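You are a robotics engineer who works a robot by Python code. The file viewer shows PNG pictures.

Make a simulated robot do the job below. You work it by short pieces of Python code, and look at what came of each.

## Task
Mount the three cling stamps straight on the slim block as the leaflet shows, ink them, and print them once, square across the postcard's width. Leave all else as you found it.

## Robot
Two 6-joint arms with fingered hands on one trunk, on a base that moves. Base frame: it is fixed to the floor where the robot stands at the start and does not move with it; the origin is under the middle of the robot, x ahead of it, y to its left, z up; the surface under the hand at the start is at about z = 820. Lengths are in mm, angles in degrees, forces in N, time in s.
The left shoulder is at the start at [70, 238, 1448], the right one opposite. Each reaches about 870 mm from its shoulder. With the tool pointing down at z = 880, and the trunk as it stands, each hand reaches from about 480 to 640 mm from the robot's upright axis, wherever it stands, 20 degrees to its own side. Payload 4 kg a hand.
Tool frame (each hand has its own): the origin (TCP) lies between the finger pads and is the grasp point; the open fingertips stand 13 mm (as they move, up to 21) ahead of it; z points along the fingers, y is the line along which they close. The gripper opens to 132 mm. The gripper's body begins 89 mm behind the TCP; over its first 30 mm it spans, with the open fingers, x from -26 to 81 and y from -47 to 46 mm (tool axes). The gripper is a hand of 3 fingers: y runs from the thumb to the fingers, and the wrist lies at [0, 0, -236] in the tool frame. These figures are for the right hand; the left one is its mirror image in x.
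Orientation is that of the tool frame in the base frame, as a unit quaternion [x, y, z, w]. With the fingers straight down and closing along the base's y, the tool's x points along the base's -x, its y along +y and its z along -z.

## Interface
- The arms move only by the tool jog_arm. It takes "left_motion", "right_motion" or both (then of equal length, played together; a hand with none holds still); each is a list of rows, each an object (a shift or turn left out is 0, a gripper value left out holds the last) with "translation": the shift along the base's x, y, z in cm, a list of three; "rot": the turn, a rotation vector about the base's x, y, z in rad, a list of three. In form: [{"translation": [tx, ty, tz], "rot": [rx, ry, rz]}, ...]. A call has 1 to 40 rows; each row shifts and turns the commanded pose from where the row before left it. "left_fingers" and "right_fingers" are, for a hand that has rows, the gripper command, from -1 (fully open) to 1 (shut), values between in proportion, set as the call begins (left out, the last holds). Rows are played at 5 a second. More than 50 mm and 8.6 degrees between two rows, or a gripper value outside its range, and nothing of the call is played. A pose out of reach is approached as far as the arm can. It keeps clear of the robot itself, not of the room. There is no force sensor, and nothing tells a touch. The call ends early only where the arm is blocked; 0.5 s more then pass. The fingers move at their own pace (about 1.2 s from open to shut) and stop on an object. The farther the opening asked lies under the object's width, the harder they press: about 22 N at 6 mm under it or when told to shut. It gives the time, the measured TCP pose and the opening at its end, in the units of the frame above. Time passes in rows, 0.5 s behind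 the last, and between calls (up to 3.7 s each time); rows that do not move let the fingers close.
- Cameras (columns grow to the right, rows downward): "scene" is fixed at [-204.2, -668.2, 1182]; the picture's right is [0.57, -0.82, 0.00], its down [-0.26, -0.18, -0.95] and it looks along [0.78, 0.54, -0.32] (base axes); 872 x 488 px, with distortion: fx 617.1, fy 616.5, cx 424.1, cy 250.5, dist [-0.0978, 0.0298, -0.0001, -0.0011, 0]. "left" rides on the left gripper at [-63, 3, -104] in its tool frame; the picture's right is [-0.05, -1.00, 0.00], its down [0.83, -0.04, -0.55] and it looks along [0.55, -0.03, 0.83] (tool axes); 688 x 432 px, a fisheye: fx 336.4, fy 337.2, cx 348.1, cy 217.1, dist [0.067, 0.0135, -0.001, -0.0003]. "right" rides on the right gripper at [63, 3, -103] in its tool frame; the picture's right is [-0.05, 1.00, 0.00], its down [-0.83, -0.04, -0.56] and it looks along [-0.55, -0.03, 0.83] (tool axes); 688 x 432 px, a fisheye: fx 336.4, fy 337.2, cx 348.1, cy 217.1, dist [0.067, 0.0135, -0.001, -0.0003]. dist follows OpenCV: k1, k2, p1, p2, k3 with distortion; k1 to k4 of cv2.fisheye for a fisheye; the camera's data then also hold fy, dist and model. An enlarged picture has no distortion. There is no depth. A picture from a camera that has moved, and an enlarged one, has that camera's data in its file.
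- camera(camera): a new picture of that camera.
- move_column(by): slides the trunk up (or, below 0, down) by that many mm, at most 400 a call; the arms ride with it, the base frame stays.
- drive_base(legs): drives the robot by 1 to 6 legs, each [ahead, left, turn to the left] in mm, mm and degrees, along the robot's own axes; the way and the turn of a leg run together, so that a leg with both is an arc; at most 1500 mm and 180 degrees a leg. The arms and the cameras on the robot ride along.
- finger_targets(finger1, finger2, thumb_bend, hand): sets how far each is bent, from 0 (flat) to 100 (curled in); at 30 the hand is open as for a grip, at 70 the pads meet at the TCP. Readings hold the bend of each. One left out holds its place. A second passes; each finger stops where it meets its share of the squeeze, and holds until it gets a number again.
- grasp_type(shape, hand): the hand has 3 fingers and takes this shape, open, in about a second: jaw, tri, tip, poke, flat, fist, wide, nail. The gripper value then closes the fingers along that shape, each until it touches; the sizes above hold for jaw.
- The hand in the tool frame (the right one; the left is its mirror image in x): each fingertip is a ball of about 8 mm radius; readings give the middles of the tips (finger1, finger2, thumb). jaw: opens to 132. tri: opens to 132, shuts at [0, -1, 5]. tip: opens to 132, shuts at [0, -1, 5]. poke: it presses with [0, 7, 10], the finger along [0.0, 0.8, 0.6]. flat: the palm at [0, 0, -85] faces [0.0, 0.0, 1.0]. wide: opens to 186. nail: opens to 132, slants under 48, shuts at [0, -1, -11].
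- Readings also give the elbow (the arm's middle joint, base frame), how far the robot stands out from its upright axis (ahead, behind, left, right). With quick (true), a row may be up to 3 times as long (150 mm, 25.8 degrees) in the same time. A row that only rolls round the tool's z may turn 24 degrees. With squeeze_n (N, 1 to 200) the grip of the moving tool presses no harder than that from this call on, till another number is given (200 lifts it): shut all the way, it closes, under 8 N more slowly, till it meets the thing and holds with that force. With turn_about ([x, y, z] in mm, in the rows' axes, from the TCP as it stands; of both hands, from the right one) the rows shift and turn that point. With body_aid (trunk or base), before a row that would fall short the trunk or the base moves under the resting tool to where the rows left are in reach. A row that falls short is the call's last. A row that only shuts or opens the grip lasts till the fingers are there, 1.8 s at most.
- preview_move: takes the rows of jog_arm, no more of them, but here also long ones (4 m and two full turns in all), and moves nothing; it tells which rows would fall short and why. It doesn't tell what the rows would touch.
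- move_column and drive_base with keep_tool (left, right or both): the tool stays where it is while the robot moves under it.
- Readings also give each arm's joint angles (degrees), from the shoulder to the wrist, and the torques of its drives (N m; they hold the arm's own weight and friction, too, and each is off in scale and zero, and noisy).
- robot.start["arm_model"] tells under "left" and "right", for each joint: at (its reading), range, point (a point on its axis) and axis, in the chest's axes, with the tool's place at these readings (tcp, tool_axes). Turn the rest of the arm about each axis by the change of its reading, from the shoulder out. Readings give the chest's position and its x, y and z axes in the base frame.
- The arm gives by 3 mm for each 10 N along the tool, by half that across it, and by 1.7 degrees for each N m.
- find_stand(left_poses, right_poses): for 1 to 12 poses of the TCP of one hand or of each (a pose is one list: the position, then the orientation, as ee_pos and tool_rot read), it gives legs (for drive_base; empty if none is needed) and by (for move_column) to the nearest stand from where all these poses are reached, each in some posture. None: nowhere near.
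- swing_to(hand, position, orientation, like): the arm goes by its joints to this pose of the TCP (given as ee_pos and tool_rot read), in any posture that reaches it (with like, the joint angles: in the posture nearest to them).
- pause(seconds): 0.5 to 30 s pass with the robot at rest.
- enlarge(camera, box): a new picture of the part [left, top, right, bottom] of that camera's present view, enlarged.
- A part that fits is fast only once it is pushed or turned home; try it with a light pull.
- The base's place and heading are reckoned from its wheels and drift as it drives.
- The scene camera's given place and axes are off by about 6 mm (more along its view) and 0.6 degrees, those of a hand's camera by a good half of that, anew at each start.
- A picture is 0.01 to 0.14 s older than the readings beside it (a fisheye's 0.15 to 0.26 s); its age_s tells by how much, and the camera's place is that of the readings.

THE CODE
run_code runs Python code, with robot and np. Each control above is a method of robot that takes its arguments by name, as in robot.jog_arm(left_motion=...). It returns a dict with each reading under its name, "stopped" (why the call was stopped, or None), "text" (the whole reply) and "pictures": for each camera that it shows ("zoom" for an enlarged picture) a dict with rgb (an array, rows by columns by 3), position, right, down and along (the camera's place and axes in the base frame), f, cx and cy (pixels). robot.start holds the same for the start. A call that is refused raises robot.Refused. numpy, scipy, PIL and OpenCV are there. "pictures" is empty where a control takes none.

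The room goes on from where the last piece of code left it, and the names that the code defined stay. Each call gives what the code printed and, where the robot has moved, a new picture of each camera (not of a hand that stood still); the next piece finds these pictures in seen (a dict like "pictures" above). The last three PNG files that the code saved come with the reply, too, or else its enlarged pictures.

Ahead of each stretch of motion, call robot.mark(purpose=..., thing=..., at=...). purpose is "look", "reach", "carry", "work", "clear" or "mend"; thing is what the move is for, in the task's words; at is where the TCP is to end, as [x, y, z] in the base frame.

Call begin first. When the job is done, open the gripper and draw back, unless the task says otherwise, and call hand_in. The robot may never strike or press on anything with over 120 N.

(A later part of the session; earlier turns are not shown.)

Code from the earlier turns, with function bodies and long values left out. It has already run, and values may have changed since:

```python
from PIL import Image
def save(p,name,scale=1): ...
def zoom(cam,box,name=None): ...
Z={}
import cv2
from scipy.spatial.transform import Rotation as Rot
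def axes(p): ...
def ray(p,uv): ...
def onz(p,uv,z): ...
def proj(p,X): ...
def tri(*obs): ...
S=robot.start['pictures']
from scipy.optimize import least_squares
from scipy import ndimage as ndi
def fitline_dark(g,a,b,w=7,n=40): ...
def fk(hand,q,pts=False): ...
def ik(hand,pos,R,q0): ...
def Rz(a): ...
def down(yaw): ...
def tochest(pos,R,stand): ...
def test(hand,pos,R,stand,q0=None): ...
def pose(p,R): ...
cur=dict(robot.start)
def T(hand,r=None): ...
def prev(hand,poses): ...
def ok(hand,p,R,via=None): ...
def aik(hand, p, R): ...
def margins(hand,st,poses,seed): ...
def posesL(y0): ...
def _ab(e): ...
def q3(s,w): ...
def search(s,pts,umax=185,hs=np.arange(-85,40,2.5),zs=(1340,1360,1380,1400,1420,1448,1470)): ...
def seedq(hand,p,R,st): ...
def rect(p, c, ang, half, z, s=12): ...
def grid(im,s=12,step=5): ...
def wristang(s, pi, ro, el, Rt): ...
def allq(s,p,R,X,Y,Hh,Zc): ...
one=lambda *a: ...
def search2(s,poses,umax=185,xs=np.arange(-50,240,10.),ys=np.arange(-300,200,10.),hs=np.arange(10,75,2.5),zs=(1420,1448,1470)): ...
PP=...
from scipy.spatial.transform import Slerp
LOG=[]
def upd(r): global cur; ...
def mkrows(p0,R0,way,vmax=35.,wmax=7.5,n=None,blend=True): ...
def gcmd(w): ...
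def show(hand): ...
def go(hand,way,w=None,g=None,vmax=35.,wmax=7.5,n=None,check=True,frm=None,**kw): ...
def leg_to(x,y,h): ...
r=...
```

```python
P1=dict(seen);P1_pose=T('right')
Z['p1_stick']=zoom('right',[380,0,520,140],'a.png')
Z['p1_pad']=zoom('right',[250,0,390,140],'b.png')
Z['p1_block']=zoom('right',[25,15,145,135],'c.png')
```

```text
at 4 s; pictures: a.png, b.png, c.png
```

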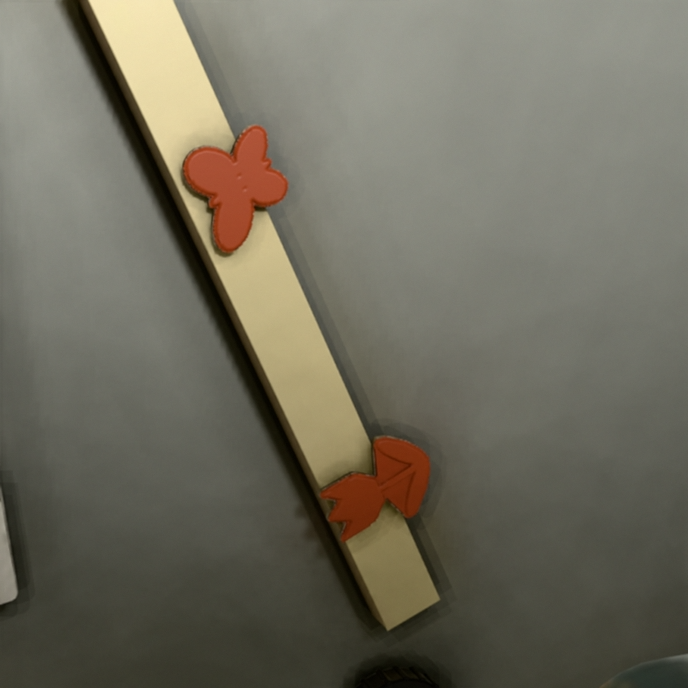

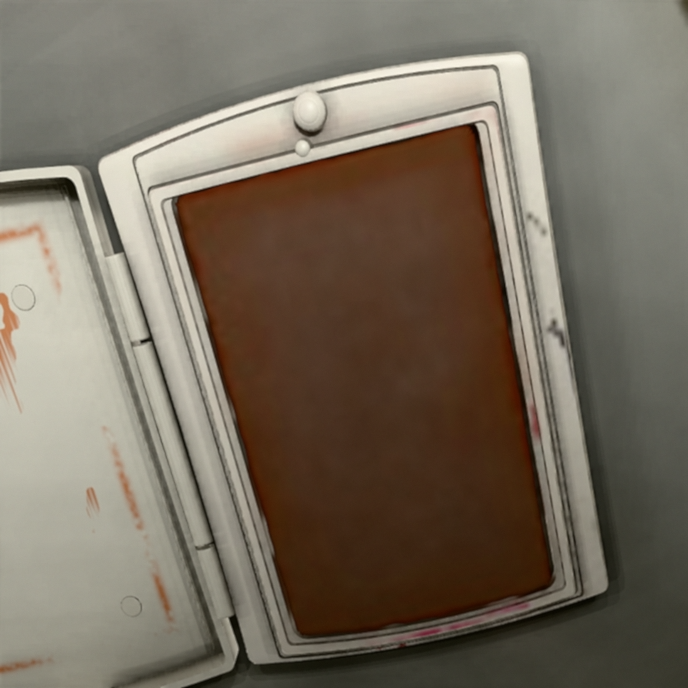

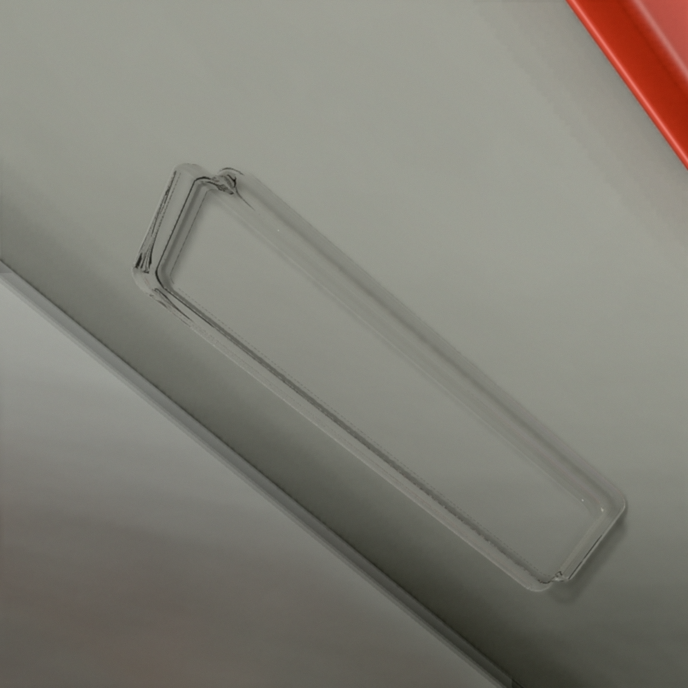

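```python
print('stick L near', tri((Z['p1_stick'],(440,600)),(Z['l1'],(243,403))), tri((Z['p1_stick'],(440,600)),(Z['stick'],(149,117))))
print('stick L far', tri((Z['p1_stick'],(388,630)),(Z['l1'],(296,347))), tri((Z['p1_stick'],(388,630)),(Z['stick'],(192,104))))
print('pad',tri((Z['p1_pad'],(176,198)),(Z['r2'],(303,393))),tri((Z['p1_pad'],(474,125)),(Z['r2'],(430,288))),tri((Z['p1_pad'],(298,636)),(Z['r2'],(467,483))))
for z in (843,846,849): print(z,'bf',onz(Z['p1_stick'],(238,187),z),'tu',onz(Z['p1_stick'],(380,490),z), [onz(Z['p1_block'],uv,z+3) for uv in [(180,160),(130,278),(545,597),(610,505)]], 'edge',onz(Z['p1_block'],(10,265),z-12),onz(Z['p1_block'],(510,680),z-12))
robot.mark(purpose='reach',thing='butterfly stamp',at=[473,-137,905])
r=upd(robot.grasp_type(shape='nail',hand='right'));show('right')
```

```text
stick L near (array([490.08, -38.63, 834.24]), array([2.89, 2.89])) (array([485.79, -41.15, 849.76]), array([4.8, 4.8]))
stick L far (array([503.53, -41.82, 833.75]), array([3.12, 3.12])) (array([498.47, -45.01, 850.63]), array([4.74, 4.74]))
pad (array([ 557.95, -236.78,  837.65]), array([0.54, 0.54])) (array([ 509.82, -200.45,  837.42]), array([0.11, 0.11])) (array([ 611.6 , -164.76,  837.62]), array([0.3, 0.3]))
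843 bf [ 465.32 -145.21  843.  ] tu [482.02 -74.33 843.  ] [array([ 682.69, -439.97,  846.  ]), array([ 723.31, -446.72,  846.  ]), array([ 740.82, -331.77,  846.  ]), array([ 696.32, -325.45,  846.  ])] edge [ 753.38 -485.46  831.  ] [ 793.65 -338.27  831.  ]
846 bf [ 465.73 -145.78  846.  ] tu [482.26 -75.6  846.  ] [array([ 680.94, -437.61,  849.  ]), array([ 721.15, -444.29,  849.  ]), array([ 738.49, -330.48,  849.  ]), array([ 694.43, -324.23,  849.  ])] edge [ 751.04 -482.77  834.  ] [ 790.93 -336.99  834.  ]
849 bf [ 466.14 -146.35  849.  ] tu [482.51 -76.87 849.  ] [array([ 679.19, -435.25,  852.  ]), array([ 718.99, -441.86,  852.  ]), array([ 736.16, -329.2 ,  852.  ]), array([ 692.54, -323.01,  852.  ])] edge [ 748.7  -480.09  837.  ] [ 788.2  -335.71  837.  ]
right pos [ 556.1 -160.8 1043. ] yaw 44.31 z axis [-0.0026, 0.0011, -1.0] w 132.0 tips [[12.0, 73.9, 4.8], [-12.2, 74.1, 4.7], [-0.4, -74.7, 3.3]] q [-32.1, 84.6, 0.0, 129.6, 64.7, -68.9, -47.2] chest [69.9, -105.9, 1447.7] t 5.3
at 5 s; pictures: scene
```

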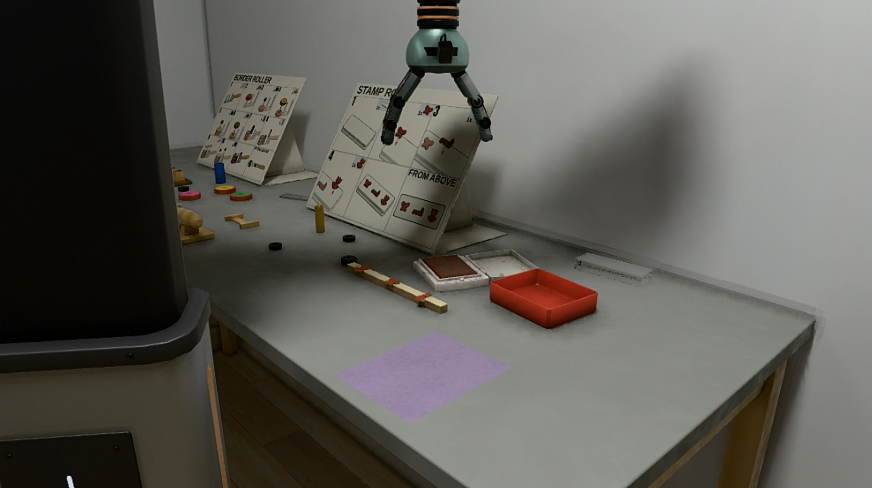

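```python
CMD={'left':T('left'),'right':(np.array([556,-161.2,1043.5]),T('right')[1])}
def mv(hand,way,**kw):
    r=go(hand,way,frm=CMD[hand],**kw)
    if r is not None:
        CMD[hand]=(np.array(way[-1][0],float),way[-1][1])
        p,R=T(hand);print(' err',p-CMD[hand][0],np.degrees(Rot.from_matrix(R@CMD[hand][1].T).as_rotvec()))
        if r.get('stopped'): CMD[hand]=T(hand)
    return r
r=mv('right',[([500,-150,975],down(-35)),([463,-142,905],down(-104.5))],w=32,wmax=8)
P2=dict(seen) if r is None else r['pictures'];P2_pose=T('right')
Z['p2_a']=zoom('right',[268,90,428,250],'a.png')
Z['p2_s']=zoom('scene',[340,205,460,300],'b.png')
```

```text
right pos [ 461.3 -144.3  907.4] yaw -104.54 z axis [-0.0028, 0.0004, -1.0] w 33.0 tips [[12.0, 23.9, -11.1], [-11.5, 23.9, -11.1], [-0.4, -25.6, -11.6]] q [-30.5, 20.9, 0.0, 121.9, 17.9, -89.6, 69.7] chest [68.0, -106.9, 1448.1] t 10.4
 err [-1.7 -2.3  2.4] [ 0.02  0.16 -0.04]
at 10 s; pictures: scene, right, a.png, b.png
```

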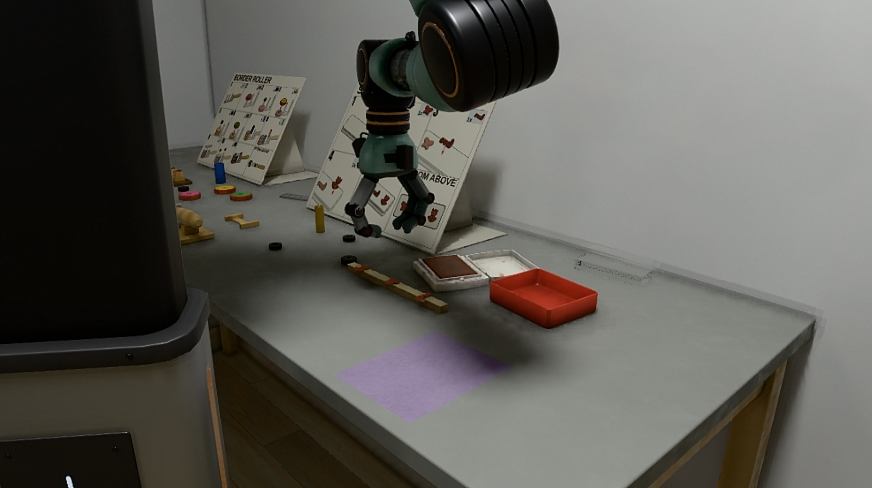

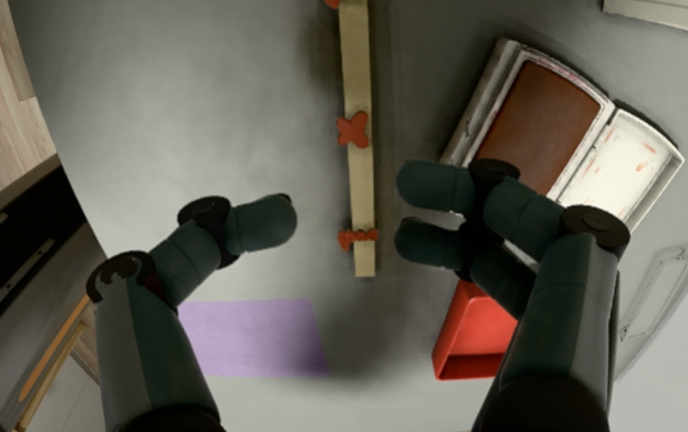

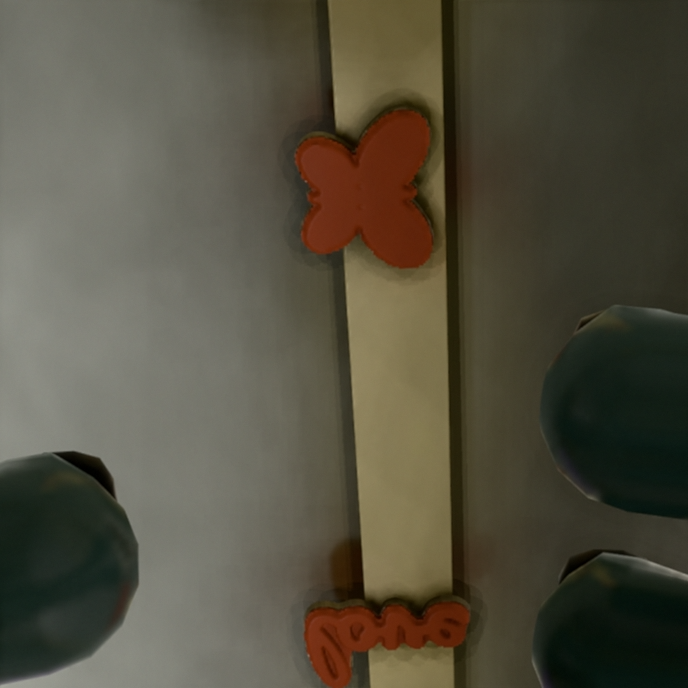

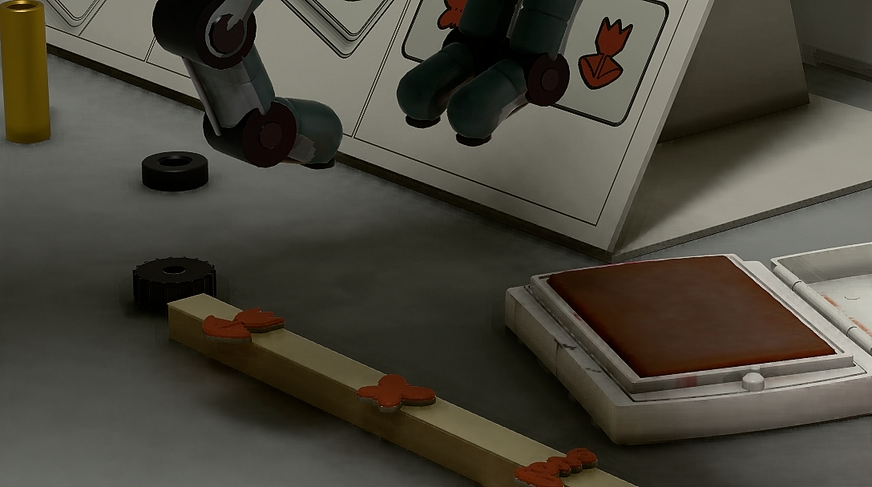

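```python
Z['p2_nail']=zoom('scene',[355,205,425,244],'a.png')
im=Z['p2_nail']['rgb'].astype(float);Image.fromarray(np.clip(255*(im/255)**.55,0,255).astype('u1')).save('a.png')
Z['p2_b']=zoom('right',[250,140,470,290],'b.png')
Z['p2_c']=zoom('right',[310,200,400,290],'c.png')
print('bf',tri((Z['p2_a'],(360,195)),(Z['p1_stick'],(242,184))))
print('bf notch',tri((Z['p2_a'],(356,153)),(Z['p1_stick'],(254,207))),tri((Z['p2_a'],(359,233)),(Z['p1_stick'],(233,159))))
```

```text
bf (array([ 462.95, -142.82,  831.7 ]), array([0.09, 0.09]))
bf notch (array([ 463.95, -137.49,  831.  ]), array([0.19, 0.19])) (array([ 461.33, -147.76,  831.92]), array([0.06, 0.06]))
at 10 s; pictures: a.png, b.png, c.png
```

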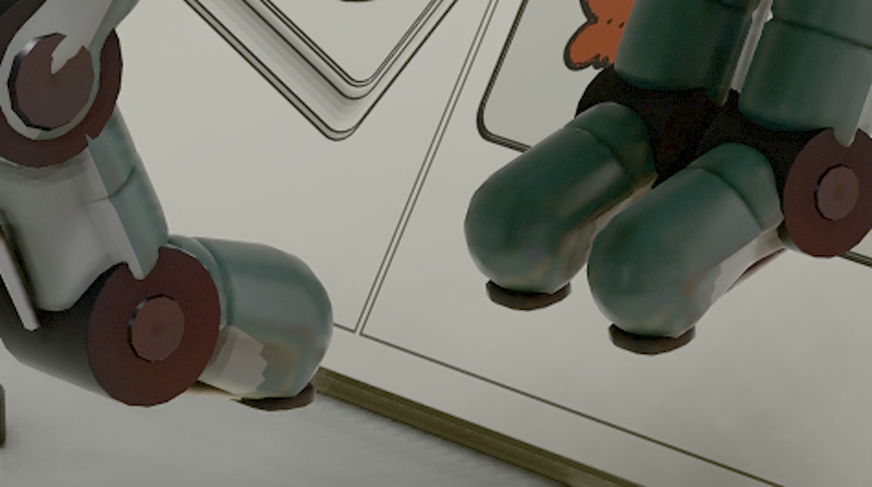

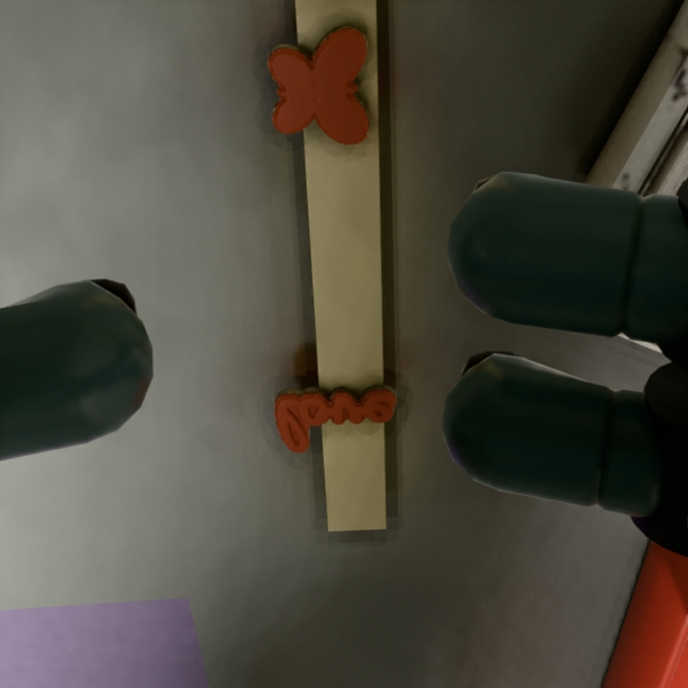

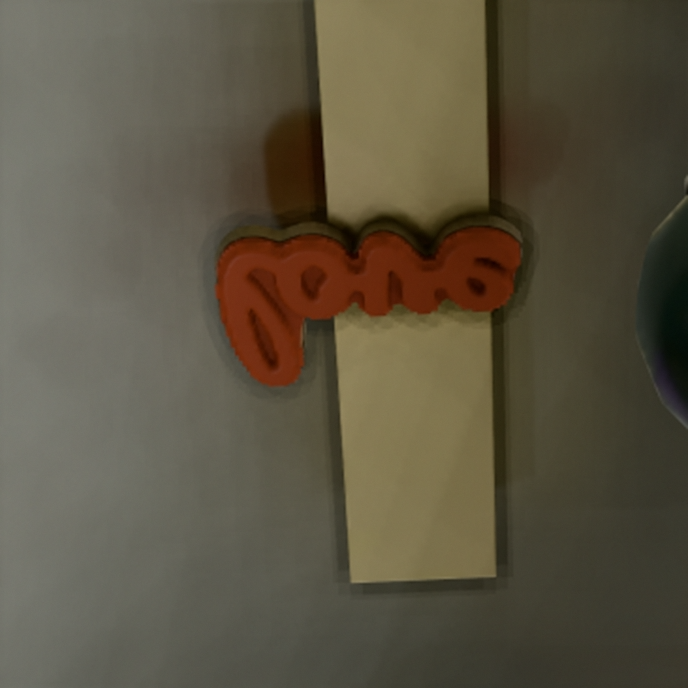

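```python
def tipsW(hand,r=None):
    p,R=T(hand,r);return p+np.array((r or cur)[hand+'_fingertips'])@R.T
print(proj(Z['p2_b'],tipsW('right')),proj(Z['p2_nail'],tipsW('right')))
P2_read=dict(cur)
Z['p2_card']=zoom('right',[170,270,340,400],'a.png')
Z['p2_pad']=zoom('right',[480,0,688,200],'b.png')
Z['s_pad']=zoom('scene',[410,225,530,295],'c.png')
```

```text
[[536.89 270.01]
 [521.11 446.07]
 [ 83.13 389.43]] [[551.64 364.87]
 [677.01 409.47]
 [275.66 465.86]]
at 10 s; pictures: a.png, b.png, c.png
```

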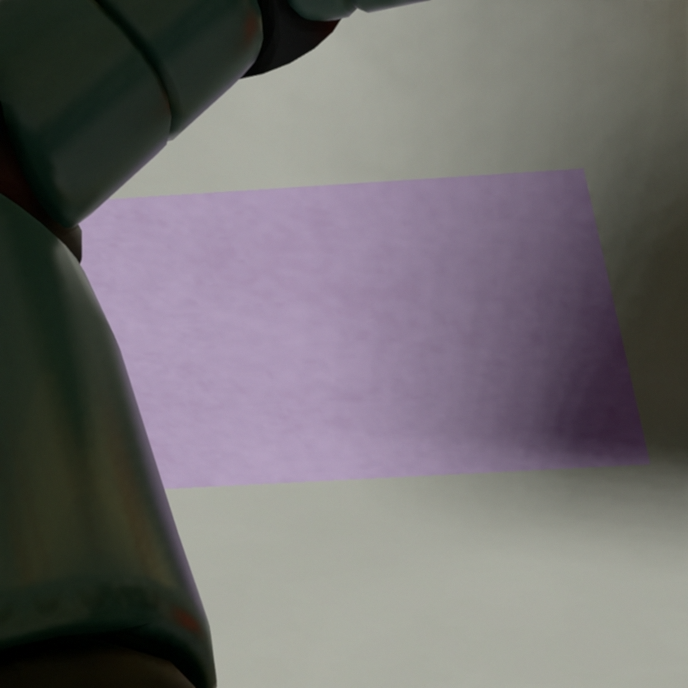

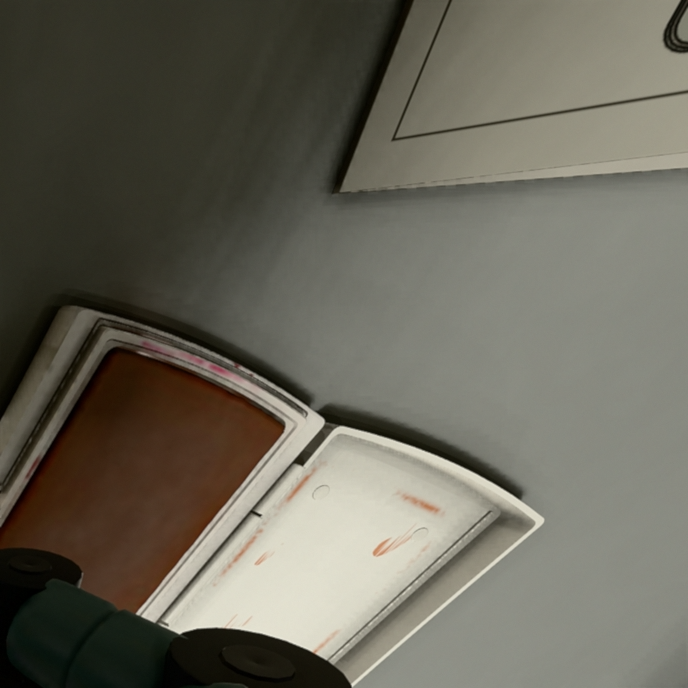

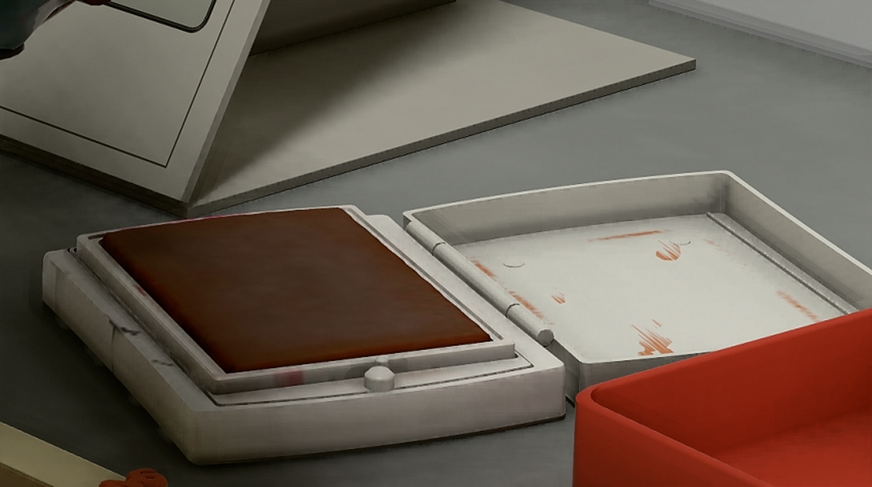

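```python
OBS=[]  # (pic, cam, stand, uv, name or fixed xyz, sigma px)
def add(p,cam,stand,d,sig=1.5):
    for k,uv in d.items(): OBS.append((p,cam,stand,np.array(uv,float),k,sig))
add(Z['stick'],'scene',None,{'RN':(713,375),'RF':(756,357),'RNb':(713,419),'RFb':(755,403)})
add(Z['s_tu'],'scene',None,{'LN':(163,149),'LF':(249,124),'LNb':(168,233)},2)
add(Z['card'],'scene',None,{'cA':(496,48),'cB':(832,207),'cC':(381,455),'cD':(47,241)})
add(Z['s_pad'],'scene',None,{'leaf':(165,167),'lidc':(728,171),'knob':(378,371),'knob2':(382,359),'lido':(514,264)},2)
add(Z['p2_c'],'right',1,{'RN':(351,583),'RF':(496,577)})
add(Z['p2_card'],'right',1,{'cA':(583,169),'cB':(649,463)})
add(Z['p2_pad'],'right',1,{'leaf':(394,139),'lidc':(544,519),'lido':(321,492)})
add(Z['p2_a'],'right',1,{'bfn1':(356,153),'bfn2':(359,233)},2)
add(Z['p1_stick'],'right',1,{'LN':(440,600),'LF':(388,630),'bfn1':(254,207),'bfn2':(233,159)})
add(Z['p1_pad'],'right',1,{'knob':(310,110),'knob2':(303,147),'lido':(131,606)},2)
add(P1['right'],'right',1,{'lidc':(212,155)},1)
add(Z['r2'],'right',0,{'RN':(315,98),'RF':(299,136),'knob':(345,330),'knob2':(350,343),'lidc':(287,616),'lido':(359,501)},2)
add(S['right'],'right',0,{'cA':(455,153),'cB':(336,134)},1)
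add(Z['l1'],'left',0,{'LN':(243,403),'LF':(296,347),'LNb':(196,378)},2)
FIX={}
tw=tipsW('right',P2_read)
for i,n in enumerate(['f1_2','f2_2','th_2']): FIX[n]=tw[i]
add(Z['p2_b'],'right',1,{'f1_2':(523,247),'f2_2':(512,421),'th_2':(78,358)},4)
add(Z['p2_nail'],'scene',None,{'f1_2':(531,225),'f2_2':(656,270),'th_2':(264,325)},6)
PLANES={'table':['cA','cB','cC','cD','RNb','RFb','LNb'],'stick':['RN','RF','LN','LF']}
REF=1
CAL={'scene':np.zeros(6),'right':np.zeros(6),'left':np.zeros(6)};STD={0:np.zeros(3),1:np.zeros(3)}
def corr(p,cam,stand=None,cal=None,std=None,dp=None):
    c=(cal or CAL)[cam];R=axes(p);o=np.array(p['position'],float)+R@c[:3];R=R@Rot.from_rotvec(np.radians(c[3:])).as_matrix()
    if dp is not None: o=o+dp[:3];R=Rot.from_rotvec(np.radians(dp[3:])).as_matrix()@R
    if stand is not None and cam!='scene':
        s=(std or STD)[stand];Q=Rz(s[2]);o=Q@o+np.array([s[0],s[1],0]);R=Q@R
    q=dict(p);q.update(position=o,right=R[:,0],down=R[:,1],along=R[:,2]);return q
def BA(verbose=True):
    global CAL,STD,PTS,PZ,DP
    names=sorted({o[4] for o in OBS if o[4] not in FIX});cams=['scene','right','left'];sts=[s for s in STD if s!=REF];pl=list(PLANES)
    views=sorted({(o[1],)+tuple(np.round(o[0]['position'],1)) for o in OBS if o[1]!='scene'})
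    init=[]
    for n in names:
        ob=[(corr(o[0],o[1],o[2]),o[3]) for o in OBS if o[4]==n]
        init.append(tri(*ob)[0] if len({tuple(np.round(q['position'])) for q,_ in ob})>1 else onz(*ob[0],820))
    x0=np.r_[np.concatenate([CAL[c] for c in cams]),np.concatenate([STD[s] for s in sts]),[init[names.index(PLANES[k][0])][2] for k in pl],np.zeros(6*len(views)),np.ravel(init)]
    def unp(x):
        i=18;cal={c:x[6*j:6*j+6] for j,c in enumerate(cams)};std={REF:np.zeros(3)}
        for s in sts: std[s]=x[i:i+3];i+=3
        pz=dict(zip(pl,x[i:i+len(pl)]));i+=len(pl)
        dp=dict(zip(views,x[i:i+6*len(views)].reshape(-1,6)));i+=6*len(views)
        return cal,std,pz,dp,dict(zip(names,x[i:].reshape(-1,3)))
    groups={}
    for o in OBS: groups.setdefault(id(o[0]),[]).append(o)
    def res(x,rep=False):
        cal,std,pz,dp,P=unp(x);r=[]
        for g in groups.values():
            p,cam,st=g[0][:3];key=(cam,)+tuple(np.round(p['position'],1))
            X=np.array([FIX[o[4]] if o[4] in FIX else P[o[4]] for o in g])
            e=proj(corr(p,cam,st,cal,std,dp.get(key)),X)-np.array([o[3] for o in g])
            fx=[i for i,o in enumerate(g) if o[4] in FIX]
            if fx and cam!='scene': e[fx]=proj(corr(p,cam,None,cal,std),X[fx])-np.array([g[i][3] for i in fx])
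            r.append((e/np.array([o[5] for o in g])[:,None]).ravel())
            if rep:
                for o,ee in zip(g,e):
                    if np.abs(ee).max()>1.8*o[5]: print('  big',cam,st,o[4],ee)
        r+= [cal['scene']/[6,6,9,.6,.6,.6],cal['right']/[3,3,3,.35,.35,.35],cal['left']/[3,3,3,.35,.35,.35]]
        r+=[std[s]/[8,8,1.5] for s in sts]+[d/[.6,.6,.5,.06,.06,.06] for d in dp.values()]
        r+=[np.array([(P[n][2]-pz[k])/.15 for n in PLANES[k] if n in P]) for k in pl]
        return np.concatenate(r)
    s=least_squares(res,x0,loss='soft_l1',f_scale=2,x_scale='jac',max_nfev=40)
    CAL,STD,PZ,DP,PTS=unp(s.x);sd=np.sqrt(np.diag(np.linalg.pinv(s.jac.T@s.jac)));u=unp(sd)
    if verbose:
        res(s.x,True);print('cost',round(s.cost,1),'n',len(s.fun)-len(s.x))
        for c in cams: print(c,CAL[c],'+-',u[0][c])
        print('stands',STD);print('planes',{k:(round(PZ[k],2),round(u[2][k],2)) for k in pl})
    return u
u=BA()
for k,v in PTS.items(): print(k,v,u[4][k])
```

```text
big right 0 cA [-2.16  0.13]
cost 15.6 n 55
scene [-3.03  4.79 -2.5  -0.73  0.33  0.13] +- [3.66 2.9  4.1  0.19 0.23 0.17]
right [ 1.15  3.16 -1.17  0.19 -0.12 -0.3 ] +- [0.47 0.4  0.84 0.12 0.18 0.2 ]
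left [-1.75  1.89  3.21 -0.11 -0.27  0.13] +- [2.76 2.27 2.9  0.33 0.32 0.33]
stands {1: array([0., 0., 0.]), 0: array([-0.74,  1.24, -0.26])}
planes {'table': (np.float64(820.62), np.float64(0.7)), 'stick': (np.float64(832.33), np.float64(0.66))}
LF [500.66 -39.43 832.35] [0.71 0.73 0.67]
LN [487.11 -36.18 832.36] [0.71 0.73 0.67]
LNb [486.92 -36.35 820.56] [0.84 0.83 0.7 ]
RF [ 447.81 -253.22  832.34] [0.67 0.7  0.67]
RFb [ 447.85 -252.62  820.62] [1.16 0.94 0.72]
RN [ 434.16 -250.08  832.25] [0.68 0.71 0.66]
RNb [ 435.25 -249.46  820.62] [1.14 0.94 0.72]
bfn1 [ 464.33 -137.98  834.42] [0.54 0.5  1.51]
bfn2 [ 461.76 -148.17  835.29] [0.54 0.52 1.44]
cA [ 387.82 -273.43  820.66] [0.92 0.93 0.7 ]
cB [ 361.63 -397.43  820.63] [1.32 1.37 0.71]
cC [ 205.28 -364.38  820.62] [1.64 1.9  0.72]
cD [ 231.5  -239.5   820.62] [1.45 1.9  0.72]
knob [ 529.6  -225.7   836.61] [0.65 0.64 0.88]
knob2 [ 535.35 -223.07  836.98] [0.66 0.64 0.9 ]
leaf [ 630.25 -102.19  830.93] [1.22 0.8  1.35]
lidc [ 701.72 -222.04  832.96] [1.49 1.04 1.4 ]
lido [ 639.53 -197.26  822.12] [1.02 0.79 1.26]
at 10 s; pictures: none, as the robot has not moved
```

```python
def C_(p,cam='right',st=1): 
    key=(cam,)+tuple(np.round(p['position'],1))
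    return corr(p,cam,st if cam!='scene' else None,dp=DP.get(key))
sdir=(PTS['LN']+PTS['LF']-PTS['RN']-PTS['RF']);SA=np.degrees(np.arctan2(sdir[1],sdir[0]));print('stick angle',SA)
def redmask(im):
    f=cv2.GaussianBlur(im.astype('f4'),(0,0),1);return (f[...,0]>1.9*f[...,1])&(f[...,0]>45)
def blob(p,c,ang,z,half=(18,18),s=12):
    im=rect(p,c,ang,half,z,s);m=ndi.binary_opening(ndi.binary_fill_holes(redmask(im)),iterations=1);lab,n=ndi.label(m)
    k=1+np.argmax([ (lab==i+1).sum() for i in range(n)]);m=lab==k;ys,xs=np.nonzero(m);h,w=m.shape
    u=(xs-w/2)/s;v=(h/2-ys)/s
    up=np.array([np.cos(np.radians(ang)),np.sin(np.radians(ang))]);rt=np.array([up[1],-up[0]])
    cu,cv=(u.min()+u.max())/2,(v.min()+v.max())/2
    cen=np.array(c[:2])+cu*rt+cv*up
    print('bbox u',round(u.min(),2),round(u.max(),2),'v',round(v.min(),2),round(v.max(),2),'size',round(np.ptp(u),2),round(np.ptp(v),2),'centre',cen)
    return im,m,cen
ims=[]
for p,c,a in [(Z['p2_a'],(463,-143),SA-90),(Z['p1_stick'],(463,-143),SA-90),(Z['p2_c'],(444,-217),SA-180),(Z['p1_stick'],(481,-70),SA-90)]:
    im,m,cen=blob(C_(p),c,a,834.6);im,m,cen=blob(C_(p),cen,a,834.6)
    ims.append(grid(np.clip(im*1.3,0,255).astype('u1')))
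Image.fromarray(np.vstack([np.hstack(ims[:2]),np.hstack(ims[2:])])).save('a.png')
# nail underside from the scene view
sc=corr(Z['p2_nail'],'scene');tw=tipsW('right',P2_read);print(tw, proj(sc,tw))
for dz in (8,9,10,11): print(dz,proj(sc,tw-[0,0,dz]).ravel())
```

```text
stick angle 76.10503993893182
bbox u -10.5 10.83 v -7.83 9.75 size 21.33 17.58 centre [ 463.89 -143.39]
bbox u -10.67 10.67 v -8.83 8.75 size 21.33 17.58 centre [ 463.85 -143.38]
bbox u -9.83 11.08 v -7.58 9.83 size 20.92 17.42 centre [ 463.94 -143.88]
bbox u -10.5 10.5 v -8.67 8.67 size 21.0 17.33 centre [ 463.94 -143.88]
bbox u -14.83 11.83 v -9.17 7.5 size 26.67 16.67 centre [ 445.66 -216.55]
bbox u -13.33 13.33 v -8.33 8.33 size 26.67 16.67 centre [ 445.66 -216.55]
bbox u -10.0 11.25 v -11.83 13.33 size 21.25 25.17 centre [481.58 -70.79]
bbox u -10.58 10.67 v -12.58 12.58 size 21.25 25.17 centre [481.57 -70.83]
[[ 487.48 -138.69  918.43]
 [ 481.58 -161.44  918.44]
 [ 436.45 -138.26  919.07]] [[532.38 228.33]
 [658.11 271.82]
 [258.4  327.91]]
8 [533.34 292.88 658.73 337.46 260.22 395.1 ]
9 [533.46 300.92 658.81 345.64 260.45 403.47]
10 [533.58 308.96 658.88 353.81 260.68 411.83]
11 [533.7  316.99 658.96 361.98 260.9  420.19]
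at 10 s; pictures: a.png
```

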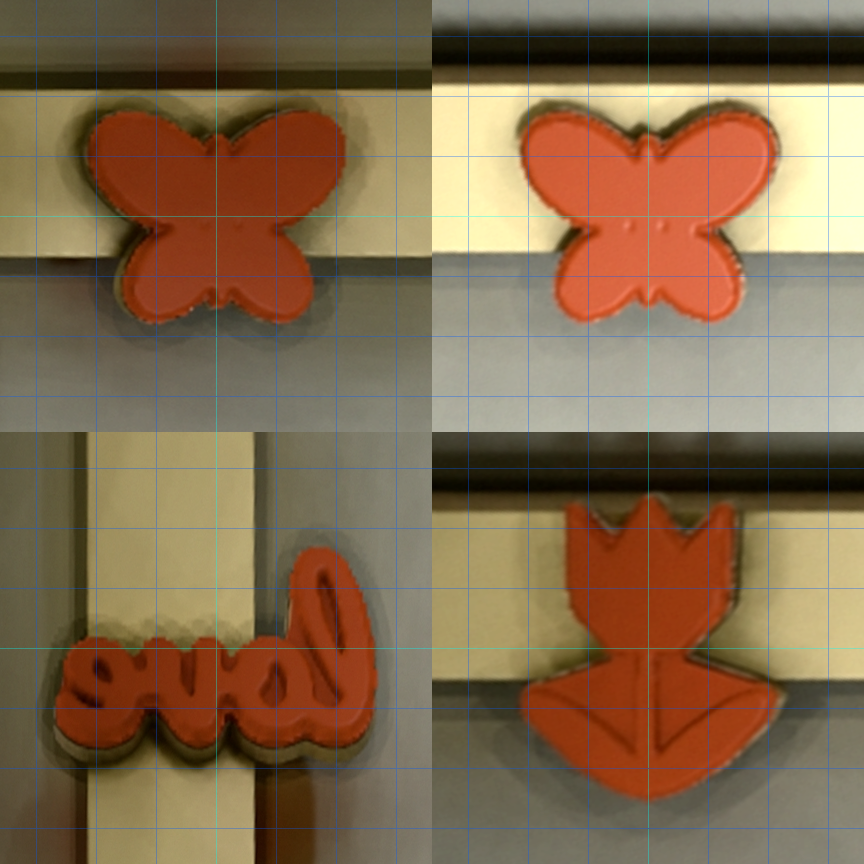

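```python
def intool(p,uv,axis,val,pose):
    o,d=ray(p,uv);P,R=pose;o=R.T@(o-P);d=R.T@d;return o+d*(val-o[axis])/d[axis]
ps=T('right',P2_read)
for nm,uv,x in [('th knuckle',(157,328),-10.5),('th knuckle2',(52,92),-11),('f2 knuckle',(838,192),-22.5),('th nail near-side bottom',(280,411),-4),('th nail front',(315,400),0),('f2 nail bottom',(650,353),-14.5),('f2 nail left',(608,335),-9),('f1 nail bottom',(530,309),9.5),('th knuckle bottom',(145,405),-10.5)]:
    print(nm,intool(sc,uv,0,x,ps))
rc=corr(Z['p2_a'],'right')
for uv in [(55,452),(78,451),(100,460),(113,478),(116,500),(575,332),(582,318),(605,310),(560,578),(572,558),(597,550),(630,555)]:
    print(uv,intool(rc,uv,2,-3,ps))
```

```text
th knuckle [-10.5  -46.8  -18.22]
th knuckle2 [-11.   -60.08 -47.7 ]
f2 knuckle [-22.5   42.04 -19.77]
th nail near-side bottom [ -4.   -25.49  -2.56]
th nail front [  0.   -17.56  -1.26]
f2 nail bottom [-14.5   20.14  -2.68]
f2 nail left [-9.   18.34 -3.94]
f1 nail bottom [ 9.5  21.41 -2.18]
th knuckle bottom [-10.5  -48.72  -9.69]
(55, 452) [  5.49 -24.55  -3.  ]
(78, 451) [  5.5  -22.57  -3.  ]
(100, 460) [  4.53 -20.81  -3.  ]
(113, 478) [  2.69 -19.95  -3.  ]
(116, 500) [  0.46 -20.    -3.  ]
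(575, 332) [14.65 19.41 -3.  ]
(582, 318) [15.85 19.92 -3.  ]
(605, 310) [16.47 21.73 -3.  ]
(560, 578) [-9.64 19.17 -3.  ]
(572, 558) [-7.49 20.16 -3.  ]
(597, 550) [-6.72 22.36 -3.  ]
(630, 555) [-7.4  25.35 -3.  ]
at 10 s; pictures: none, as the robot has not moved
```

```python
BF=np.array([463.9,-143.5]);YB=SA-180
def ydir(yaw): return np.array([-np.sin(np.radians(yaw)),np.cos(np.radians(yaw))])
tgt=np.r_[BF+0.1*ydir(YB),840]
r=go('right',[(tgt,down(YB))],w=20,vmax=22)
print('err',T('right')[0]-tgt);P3_read=dict(cur)
Z['p3_a']=zoom('right',[278,130,418,270],'a.png')
Z['p3_s']=zoom('scene',[358,258,428,297]);
def gam(im,g=.6): return np.clip(255*(im/255.)**g,0,255).astype('u1')
Image.fromarray(gam(Z['p3_s']['rgb'])).save('b.png')
```

```text
right pos [ 464.2 -142.8  839.2] yaw -103.97 z axis [-0.0044, -0.0009, -1.0] w 19.1 tips [[11.8, 17.9, -10.8], [-12.5, 18.2, -11.2], [0.0, -19.7, -12.4]] q [-27.4, 15.2, 0.0, 108.0, 13.8, -80.2, 63.0] chest [67.9, -106.9, 1448.1] t 11.8
err [ 0.2   0.72 -0.8 ]
at 12 s; pictures: scene, right, a.png, b.png
```

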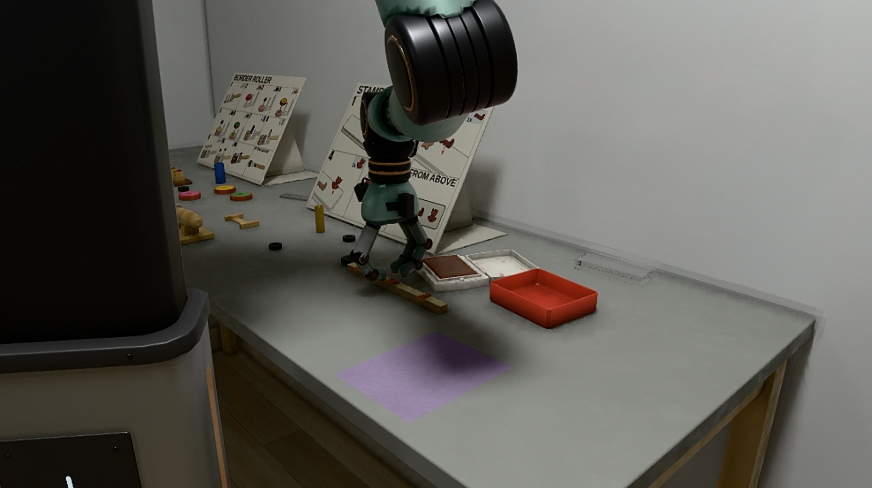

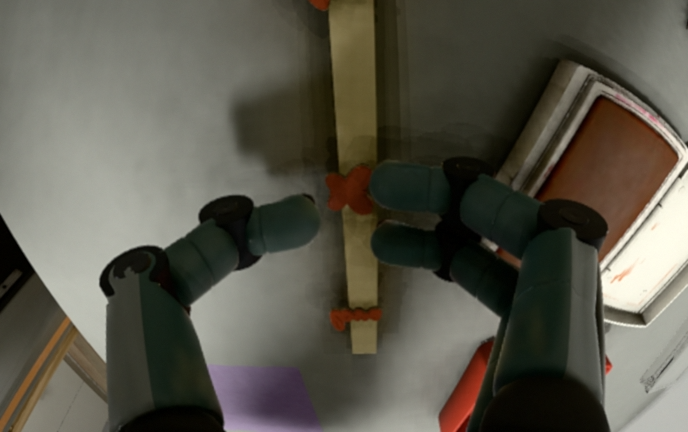

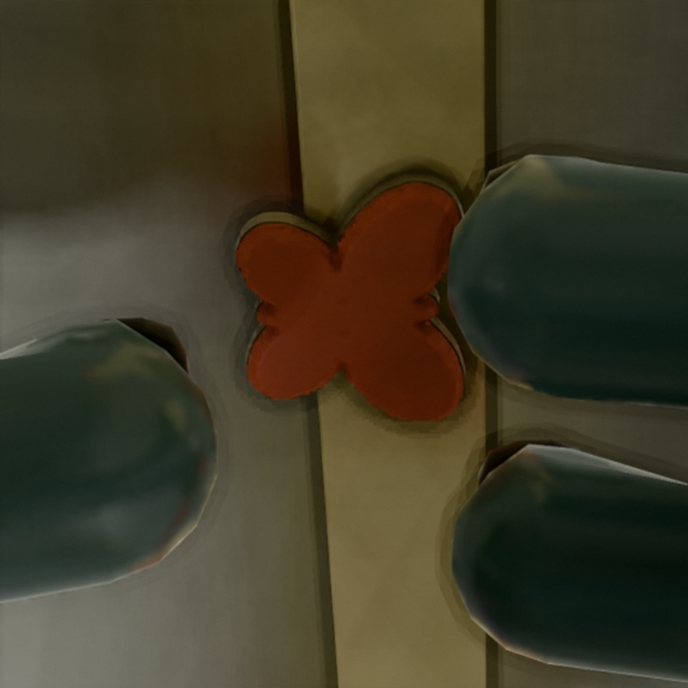

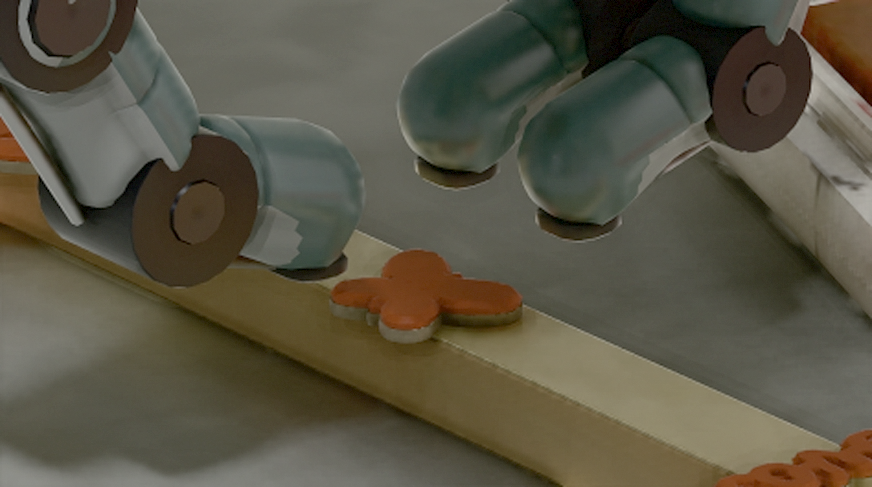

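```python
Z['p3_c']=zoom('right',[310,285,400,375],'a.png')
Z['p3_card']=zoom('right',[250,345,337,432],'b.png')
Z['p3_pad']=zoom('right',[540,50,688,340],'c.png')
```

```text
at 12 s; pictures: a.png, b.png, c.png
```

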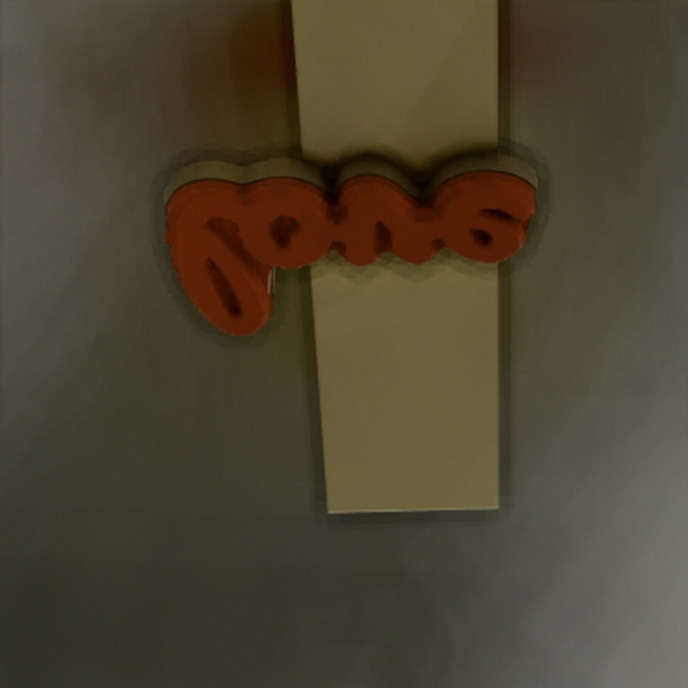

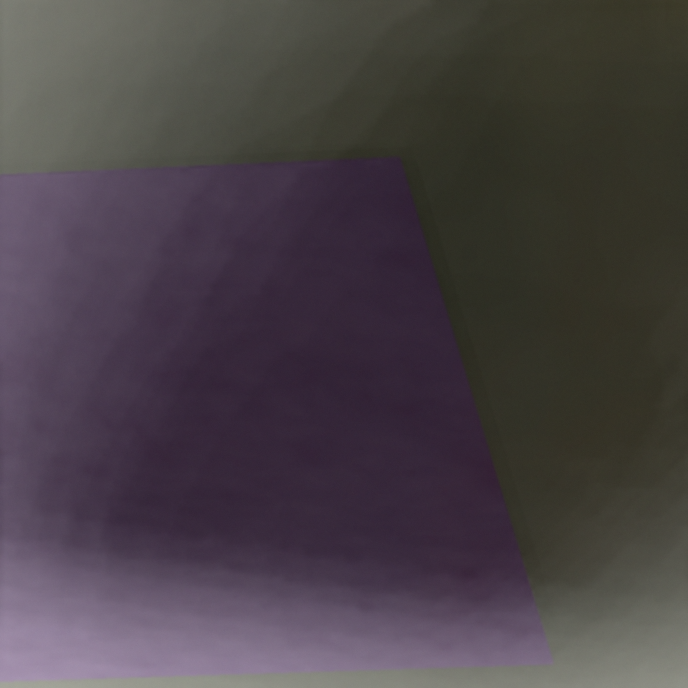

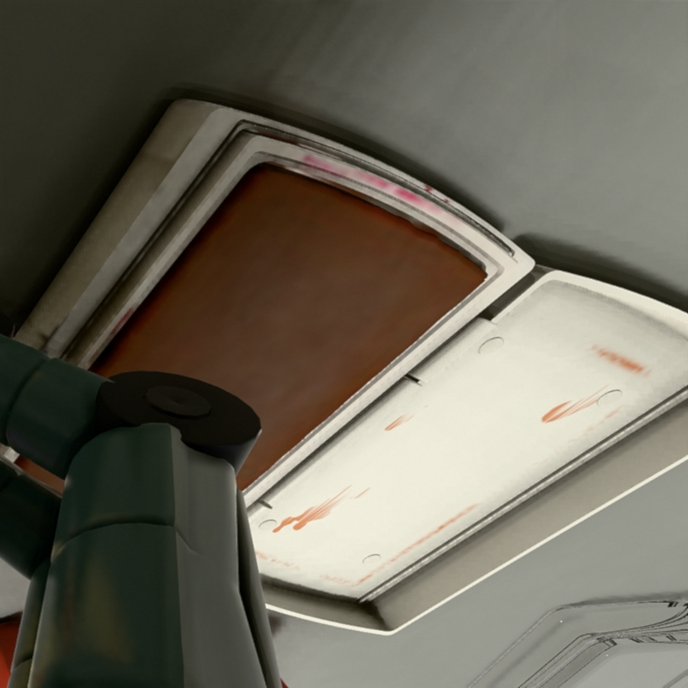

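```python
add(Z['p3_c'],'right',1,{'RN':(328,513),'RF':(498,508)})
add(Z['p3_card'],'right',1,{'cA':(401,157),'cB':(553,663)})
add(Z['p3_pad'],'right',1,{'lido':(491,346)})
add(Z['p3_a'],'right',1,{'bfn1':(338,250),'bfn2':(343,370)},3)
tw=tipsW('right',P3_read)
for i,n in enumerate(['f1_3','f2_3','th_3']): FIX[n]=tw[i]
add(Z['p3_a'],'right',1,{'f1_3':(575,278),'f2_3':(566,557),'th_3':(96,455)},7)
add(Z['p3_s'],'scene',None,{'f1_3':(462,106),'f2_3':(585,157),'th_3':(298,193)},6)
u=BA()
ra=C_(Z['p3_a']);sc=corr(Z['p3_s'],'scene')
print('balls',[tri((ra,a),(sc,b)) for a,b in [((575,278),(462,106)),((566,557),(585,157)),((96,455),(298,193))]],tw)
im,m,cen=blob(ra,BF,SA-90,834.6)
print('notch',tri((ra,(343,370)),(sc,(437,303))), 'stick edges in scene at z', [onz(sc,uv,PZ['stick']) for uv in [(437,342),(740,480),(525,306),(830,445)]])
n=ydir(YB);c0=(PTS['RN']+PTS['RF'])[:2]/2
print([ (onz(sc,uv,PZ['stick'])[:2]-c0)@n for uv in [(437,342),(740,480),(525,306),(830,445)]],[ (onz(ra,uv,PZ['stick'])[:2]-c0)@n for uv in [(291,10),(336,680),(484,10),(484,680)]])
# vertical plane through each nail for its underside
ps=(np.array(P3_read['right_ee_pos'])+DP[('right',)+tuple(np.round(Z['p3_a']['position'],1))][:3],T('right')[1]);print(ps[0])
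for nm,uv,x in [('th',(310,280),-3),('f2',(578,240),-14.5),('f1',(455,188),9.5)]:
    q=intool(sc,uv,0,x,ps);print(nm,q,ps[0]+ps[1]@q)
```

```text
big right 0 cA [-1.98  0.18]
  big right 1 th_2 [ 1.86 10.3 ]
  big right 1 f1_3 [ 18.13 -17.83]
  big right 1 f2_3 [20.72 -6.84]
  big right 1 th_3 [-37.37 -13.43]
  big scene None f2_3 [11.52 -0.59]
  big scene None th_3 [-16.72   0.94]
cost 43.9 n 81
scene [-4.86  4.64 -7.02 -0.75  0.47  0.19] +- [3.68 2.6  3.16 0.17 0.23 0.15]
right [ 1.39  2.46 -2.28  0.12 -0.25 -0.18] +- [0.46 0.37 0.71 0.1  0.18 0.19]
left [-2.08  0.98  3.28 -0.06 -0.3   0.07] +- [2.8  2.16 2.91 0.32 0.33 0.32]
stands {1: array([0., 0., 0.]), 0: array([-1.32,  0.85, -0.25])}
planes {'table': (np.float64(819.96), np.float64(0.46)), 'stick': (np.float64(831.61), np.float64(0.41))}
balls [(array([ 482.29, -136.28,  850.73]), array([0.27, 0.27])), (array([ 476.49, -159.17,  850.91]), array([0.19, 0.19])), (array([ 446.28, -139.66,  851.79]), array([0.02, 0.02]))] [[ 484.47 -135.66  849.9 ]
 [ 478.89 -159.31  850.35]
 [ 445.14 -138.03  851.68]]
bbox u -11.58 10.0 v -8.5 9.08 size 21.58 17.58 centre [ 464.37 -142.8 ]
notch (array([ 461.97, -147.97,  834.52]), array([0.08, 0.08])) stick edges in scene at z [array([ 457.74, -151.03,  831.61]), array([ 444.38, -204.49,  831.61]), array([ 472.79, -152.88,  831.61]), array([ 458.52, -207.21,  831.61])]
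[np.float64(-7.855893793840652), np.float64(-7.986020676135465), np.float64(7.2025234465079855), np.float64(6.39841115574314)] [np.float64(-6.682896420330474), np.float64(-7.070120917780616), np.float64(7.375880799234771), np.float64(7.066931670237818)]
[ 463.33 -142.55  839.44]
th [ -3.   -17.09  -1.71] [ 446.02 -141.33  841.23]
f2 [-14.5   14.48  -1.99] [ 473.89 -160.11  841.41]
f1 [ 9.5  14.97 -1.62] [ 480.15 -136.94  840.98]
at 12 s; pictures: none, as the robot has not moved
```

```python
for n in ['f1_3','f2_3','th_3']: FIX.pop(n)
u=BA()
ra=C_(Z['p3_a']);sc=corr(Z['p3_s'],'scene')
im,m,cen=blob(ra,BF,SA-90,PZ['stick']+2.4)
B=np.array([PTS[k] for k in ['f1_3','f2_3','th_3']]);print(B)
s_=ydir(YB+90);n_=ydir(YB);mid=((B[0]+B[1])/2+B[2])/2
print('along',(cen-mid[:2])@s_,'across',(cen-mid[:2])@n_,'ball heights over stick',B[:,2]-PZ['stick'])
key=('right',)+tuple(np.round(Z['p3_a']['position'],1));print(DP[key]);print((B-np.array(P3_read['right_ee_pos'])-DP[key][:3])@T('right')[1])
```

```text
big right 0 cA [-2.07  0.21]
cost 18.3 n 72
scene [-2.77  5.06 -4.41 -0.71  0.33  0.1 ] +- [3.58 2.62 3.58 0.17 0.22 0.15]
right [ 0.99  3.18 -1.56  0.18 -0.11 -0.28] +- [0.47 0.37 0.71 0.1  0.18 0.19]
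left [-2.03  1.52  3.34 -0.09 -0.3   0.11] +- [2.8  2.2  2.93 0.33 0.33 0.33]
stands {1: array([0., 0., 0.]), 0: array([-0.9 ,  0.67, -0.24])}
planes {'table': (np.float64(820.21), np.float64(0.6)), 'stick': (np.float64(831.97), np.float64(0.57))}
bbox u -10.83 10.75 v -8.5 9.08 size 21.58 17.58 centre [ 464.19 -143.53]
[[ 482.   -136.48  851.13]
 [ 476.34 -159.3   851.3 ]
 [ 446.26 -140.02  852.15]]
along 0.7689917491153455 across 1.3356193481902667 ball heights over stick [19.16 19.33 20.19]
[-0.68  0.42  0.4  -0.    0.01 -0.01]
[[ 10.16  16.46 -11.61]
 [-13.35  16.47 -11.74]
 [ -1.91 -17.37 -12.48]]
at 12 s; pictures: none, as the robot has not moved
```

```python
for p,rd,uvs in [(Z['p2_a'],P2_read,[(70,451),(116,490),(597,550),(560,578)]),(Z['p3_a'],P3_read,[(135,318),(188,365),(525,444),(479,478)])]:
    rc=corr(p,'right');ps=T('right',rd)
    print([intool(rc,uv,2,-2.7,ps) for uv in uvs])
for p,rd,uvs in [(Z['p2_b'],P2_read,[(523,247),(512,421),(78,358)]),(Z['p3_a'],P3_read,[(575,278),(566,557),(96,455)])]:
    rc=corr(p,'right');ps=T('right',rd)
    print([intool(rc,uv,2,z,ps) for uv,z in zip(uvs,(-11.2,-11.2,-12))])
rc=corr(Z['p3_a'],'right');ps=T('right',P3_read)
print('butterfly in tool',intool(rc,proj(C_(Z['p3_a']),[*cen,834.4])[0],2,839.6-834.4,ps))
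print(Z['p2_a']['position'],P2_read['right_ee_pos'],Z['p3_a']['position'],P3_read['right_ee_pos'])
for p,rd in [(Z['p2_a'],P2_read),(Z['p3_a'],P3_read),(S['right'],robot.start)]:
    P,R=T('right',rd);print((p['position']-P)@R)
```

```text
[array([  5.36, -23.54,  -2.7 ]), array([  1.28, -20.12,  -2.7 ]), array([-6.99, 22.36, -2.7 ]), array([-9.92, 19.15, -2.7 ])]
[array([  3.56, -14.93,  -2.7 ]), array([ -0.69, -11.41,  -2.7 ]), array([-9.09, 14.13, -2.7 ]), array([-12.18,  10.54,  -2.7 ])]
[array([ 11.87,  23.53, -11.2 ]), array([-11.25,  23.92, -11.2 ]), array([  0.53, -25.51, -12.  ])]
[array([ 10.02,  16.45, -11.2 ]), array([-13.7 ,  16.51, -11.2 ]), array([ -2.28, -17.38, -12.  ])]
butterfly in tool [-0.94  0.98  5.2 ]
[ 479.7  -82.7 1010. ] [461.3, -144.3, 907.4] [482.9 -81.7 942.5] [464.2, -142.8, 839.2]
[  64.21    2.06 -102.63]
[  63.61    2.98 -103.44]
[  65.2     2.6  -101.67]
at 12 s; pictures: none, as the robot has not moved
```

```python
def tilt(yaw,a): # a>0 lowers the thumb side
    R=down(yaw);return R@Rot.from_euler('x',-a,degrees=True).as_matrix()
R1=tilt(YB,1.0);print('thumb side z',(R1@np.array([0,-17,0]))[2])
def rel(hand,d,R1=None,**kw):
    p,R=T(hand);return go(hand,[(p+np.array(d,float),R if R1 is None else R1)],**kw)
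def grip(hand,g=None,w=None,n=1,**kw):
    r=upd(robot.jog_arm(**{hand+'_motion':[{}]*n,hand+'_fingers':g if g is not None else gcmd(w)},**kw));show(hand);return r
d=np.r_[0.7*s_+0.8*n_,-9.5]
r=rel('right',d,R1,n=3)
Z['p4_s']=zoom('scene',[358,258,428,297]);Image.fromarray(gam(Z['p4_s']['rgb'])).save('b.png')
Z['p4_a']=zoom('right',[278,130,418,270],'a.png')
```

```text
thumb side z -0.2966909094338197
right pos [ 464.1 -142.3  828.6] yaw -103.81 z axis [0.0184, -0.0008, -0.9998] w 19.5 tips [[11.8, 17.9, -10.8], [-12.5, 18.2, -11.2], [0.0, -19.7, -12.4]] q [-27.5, 13.7, 0.0, 106.6, 11.5, -77.9, 62.1] chest [68.1, -106.6, 1448.1] t 12.8
at 13 s; pictures: scene, right, b.png, a.png
```

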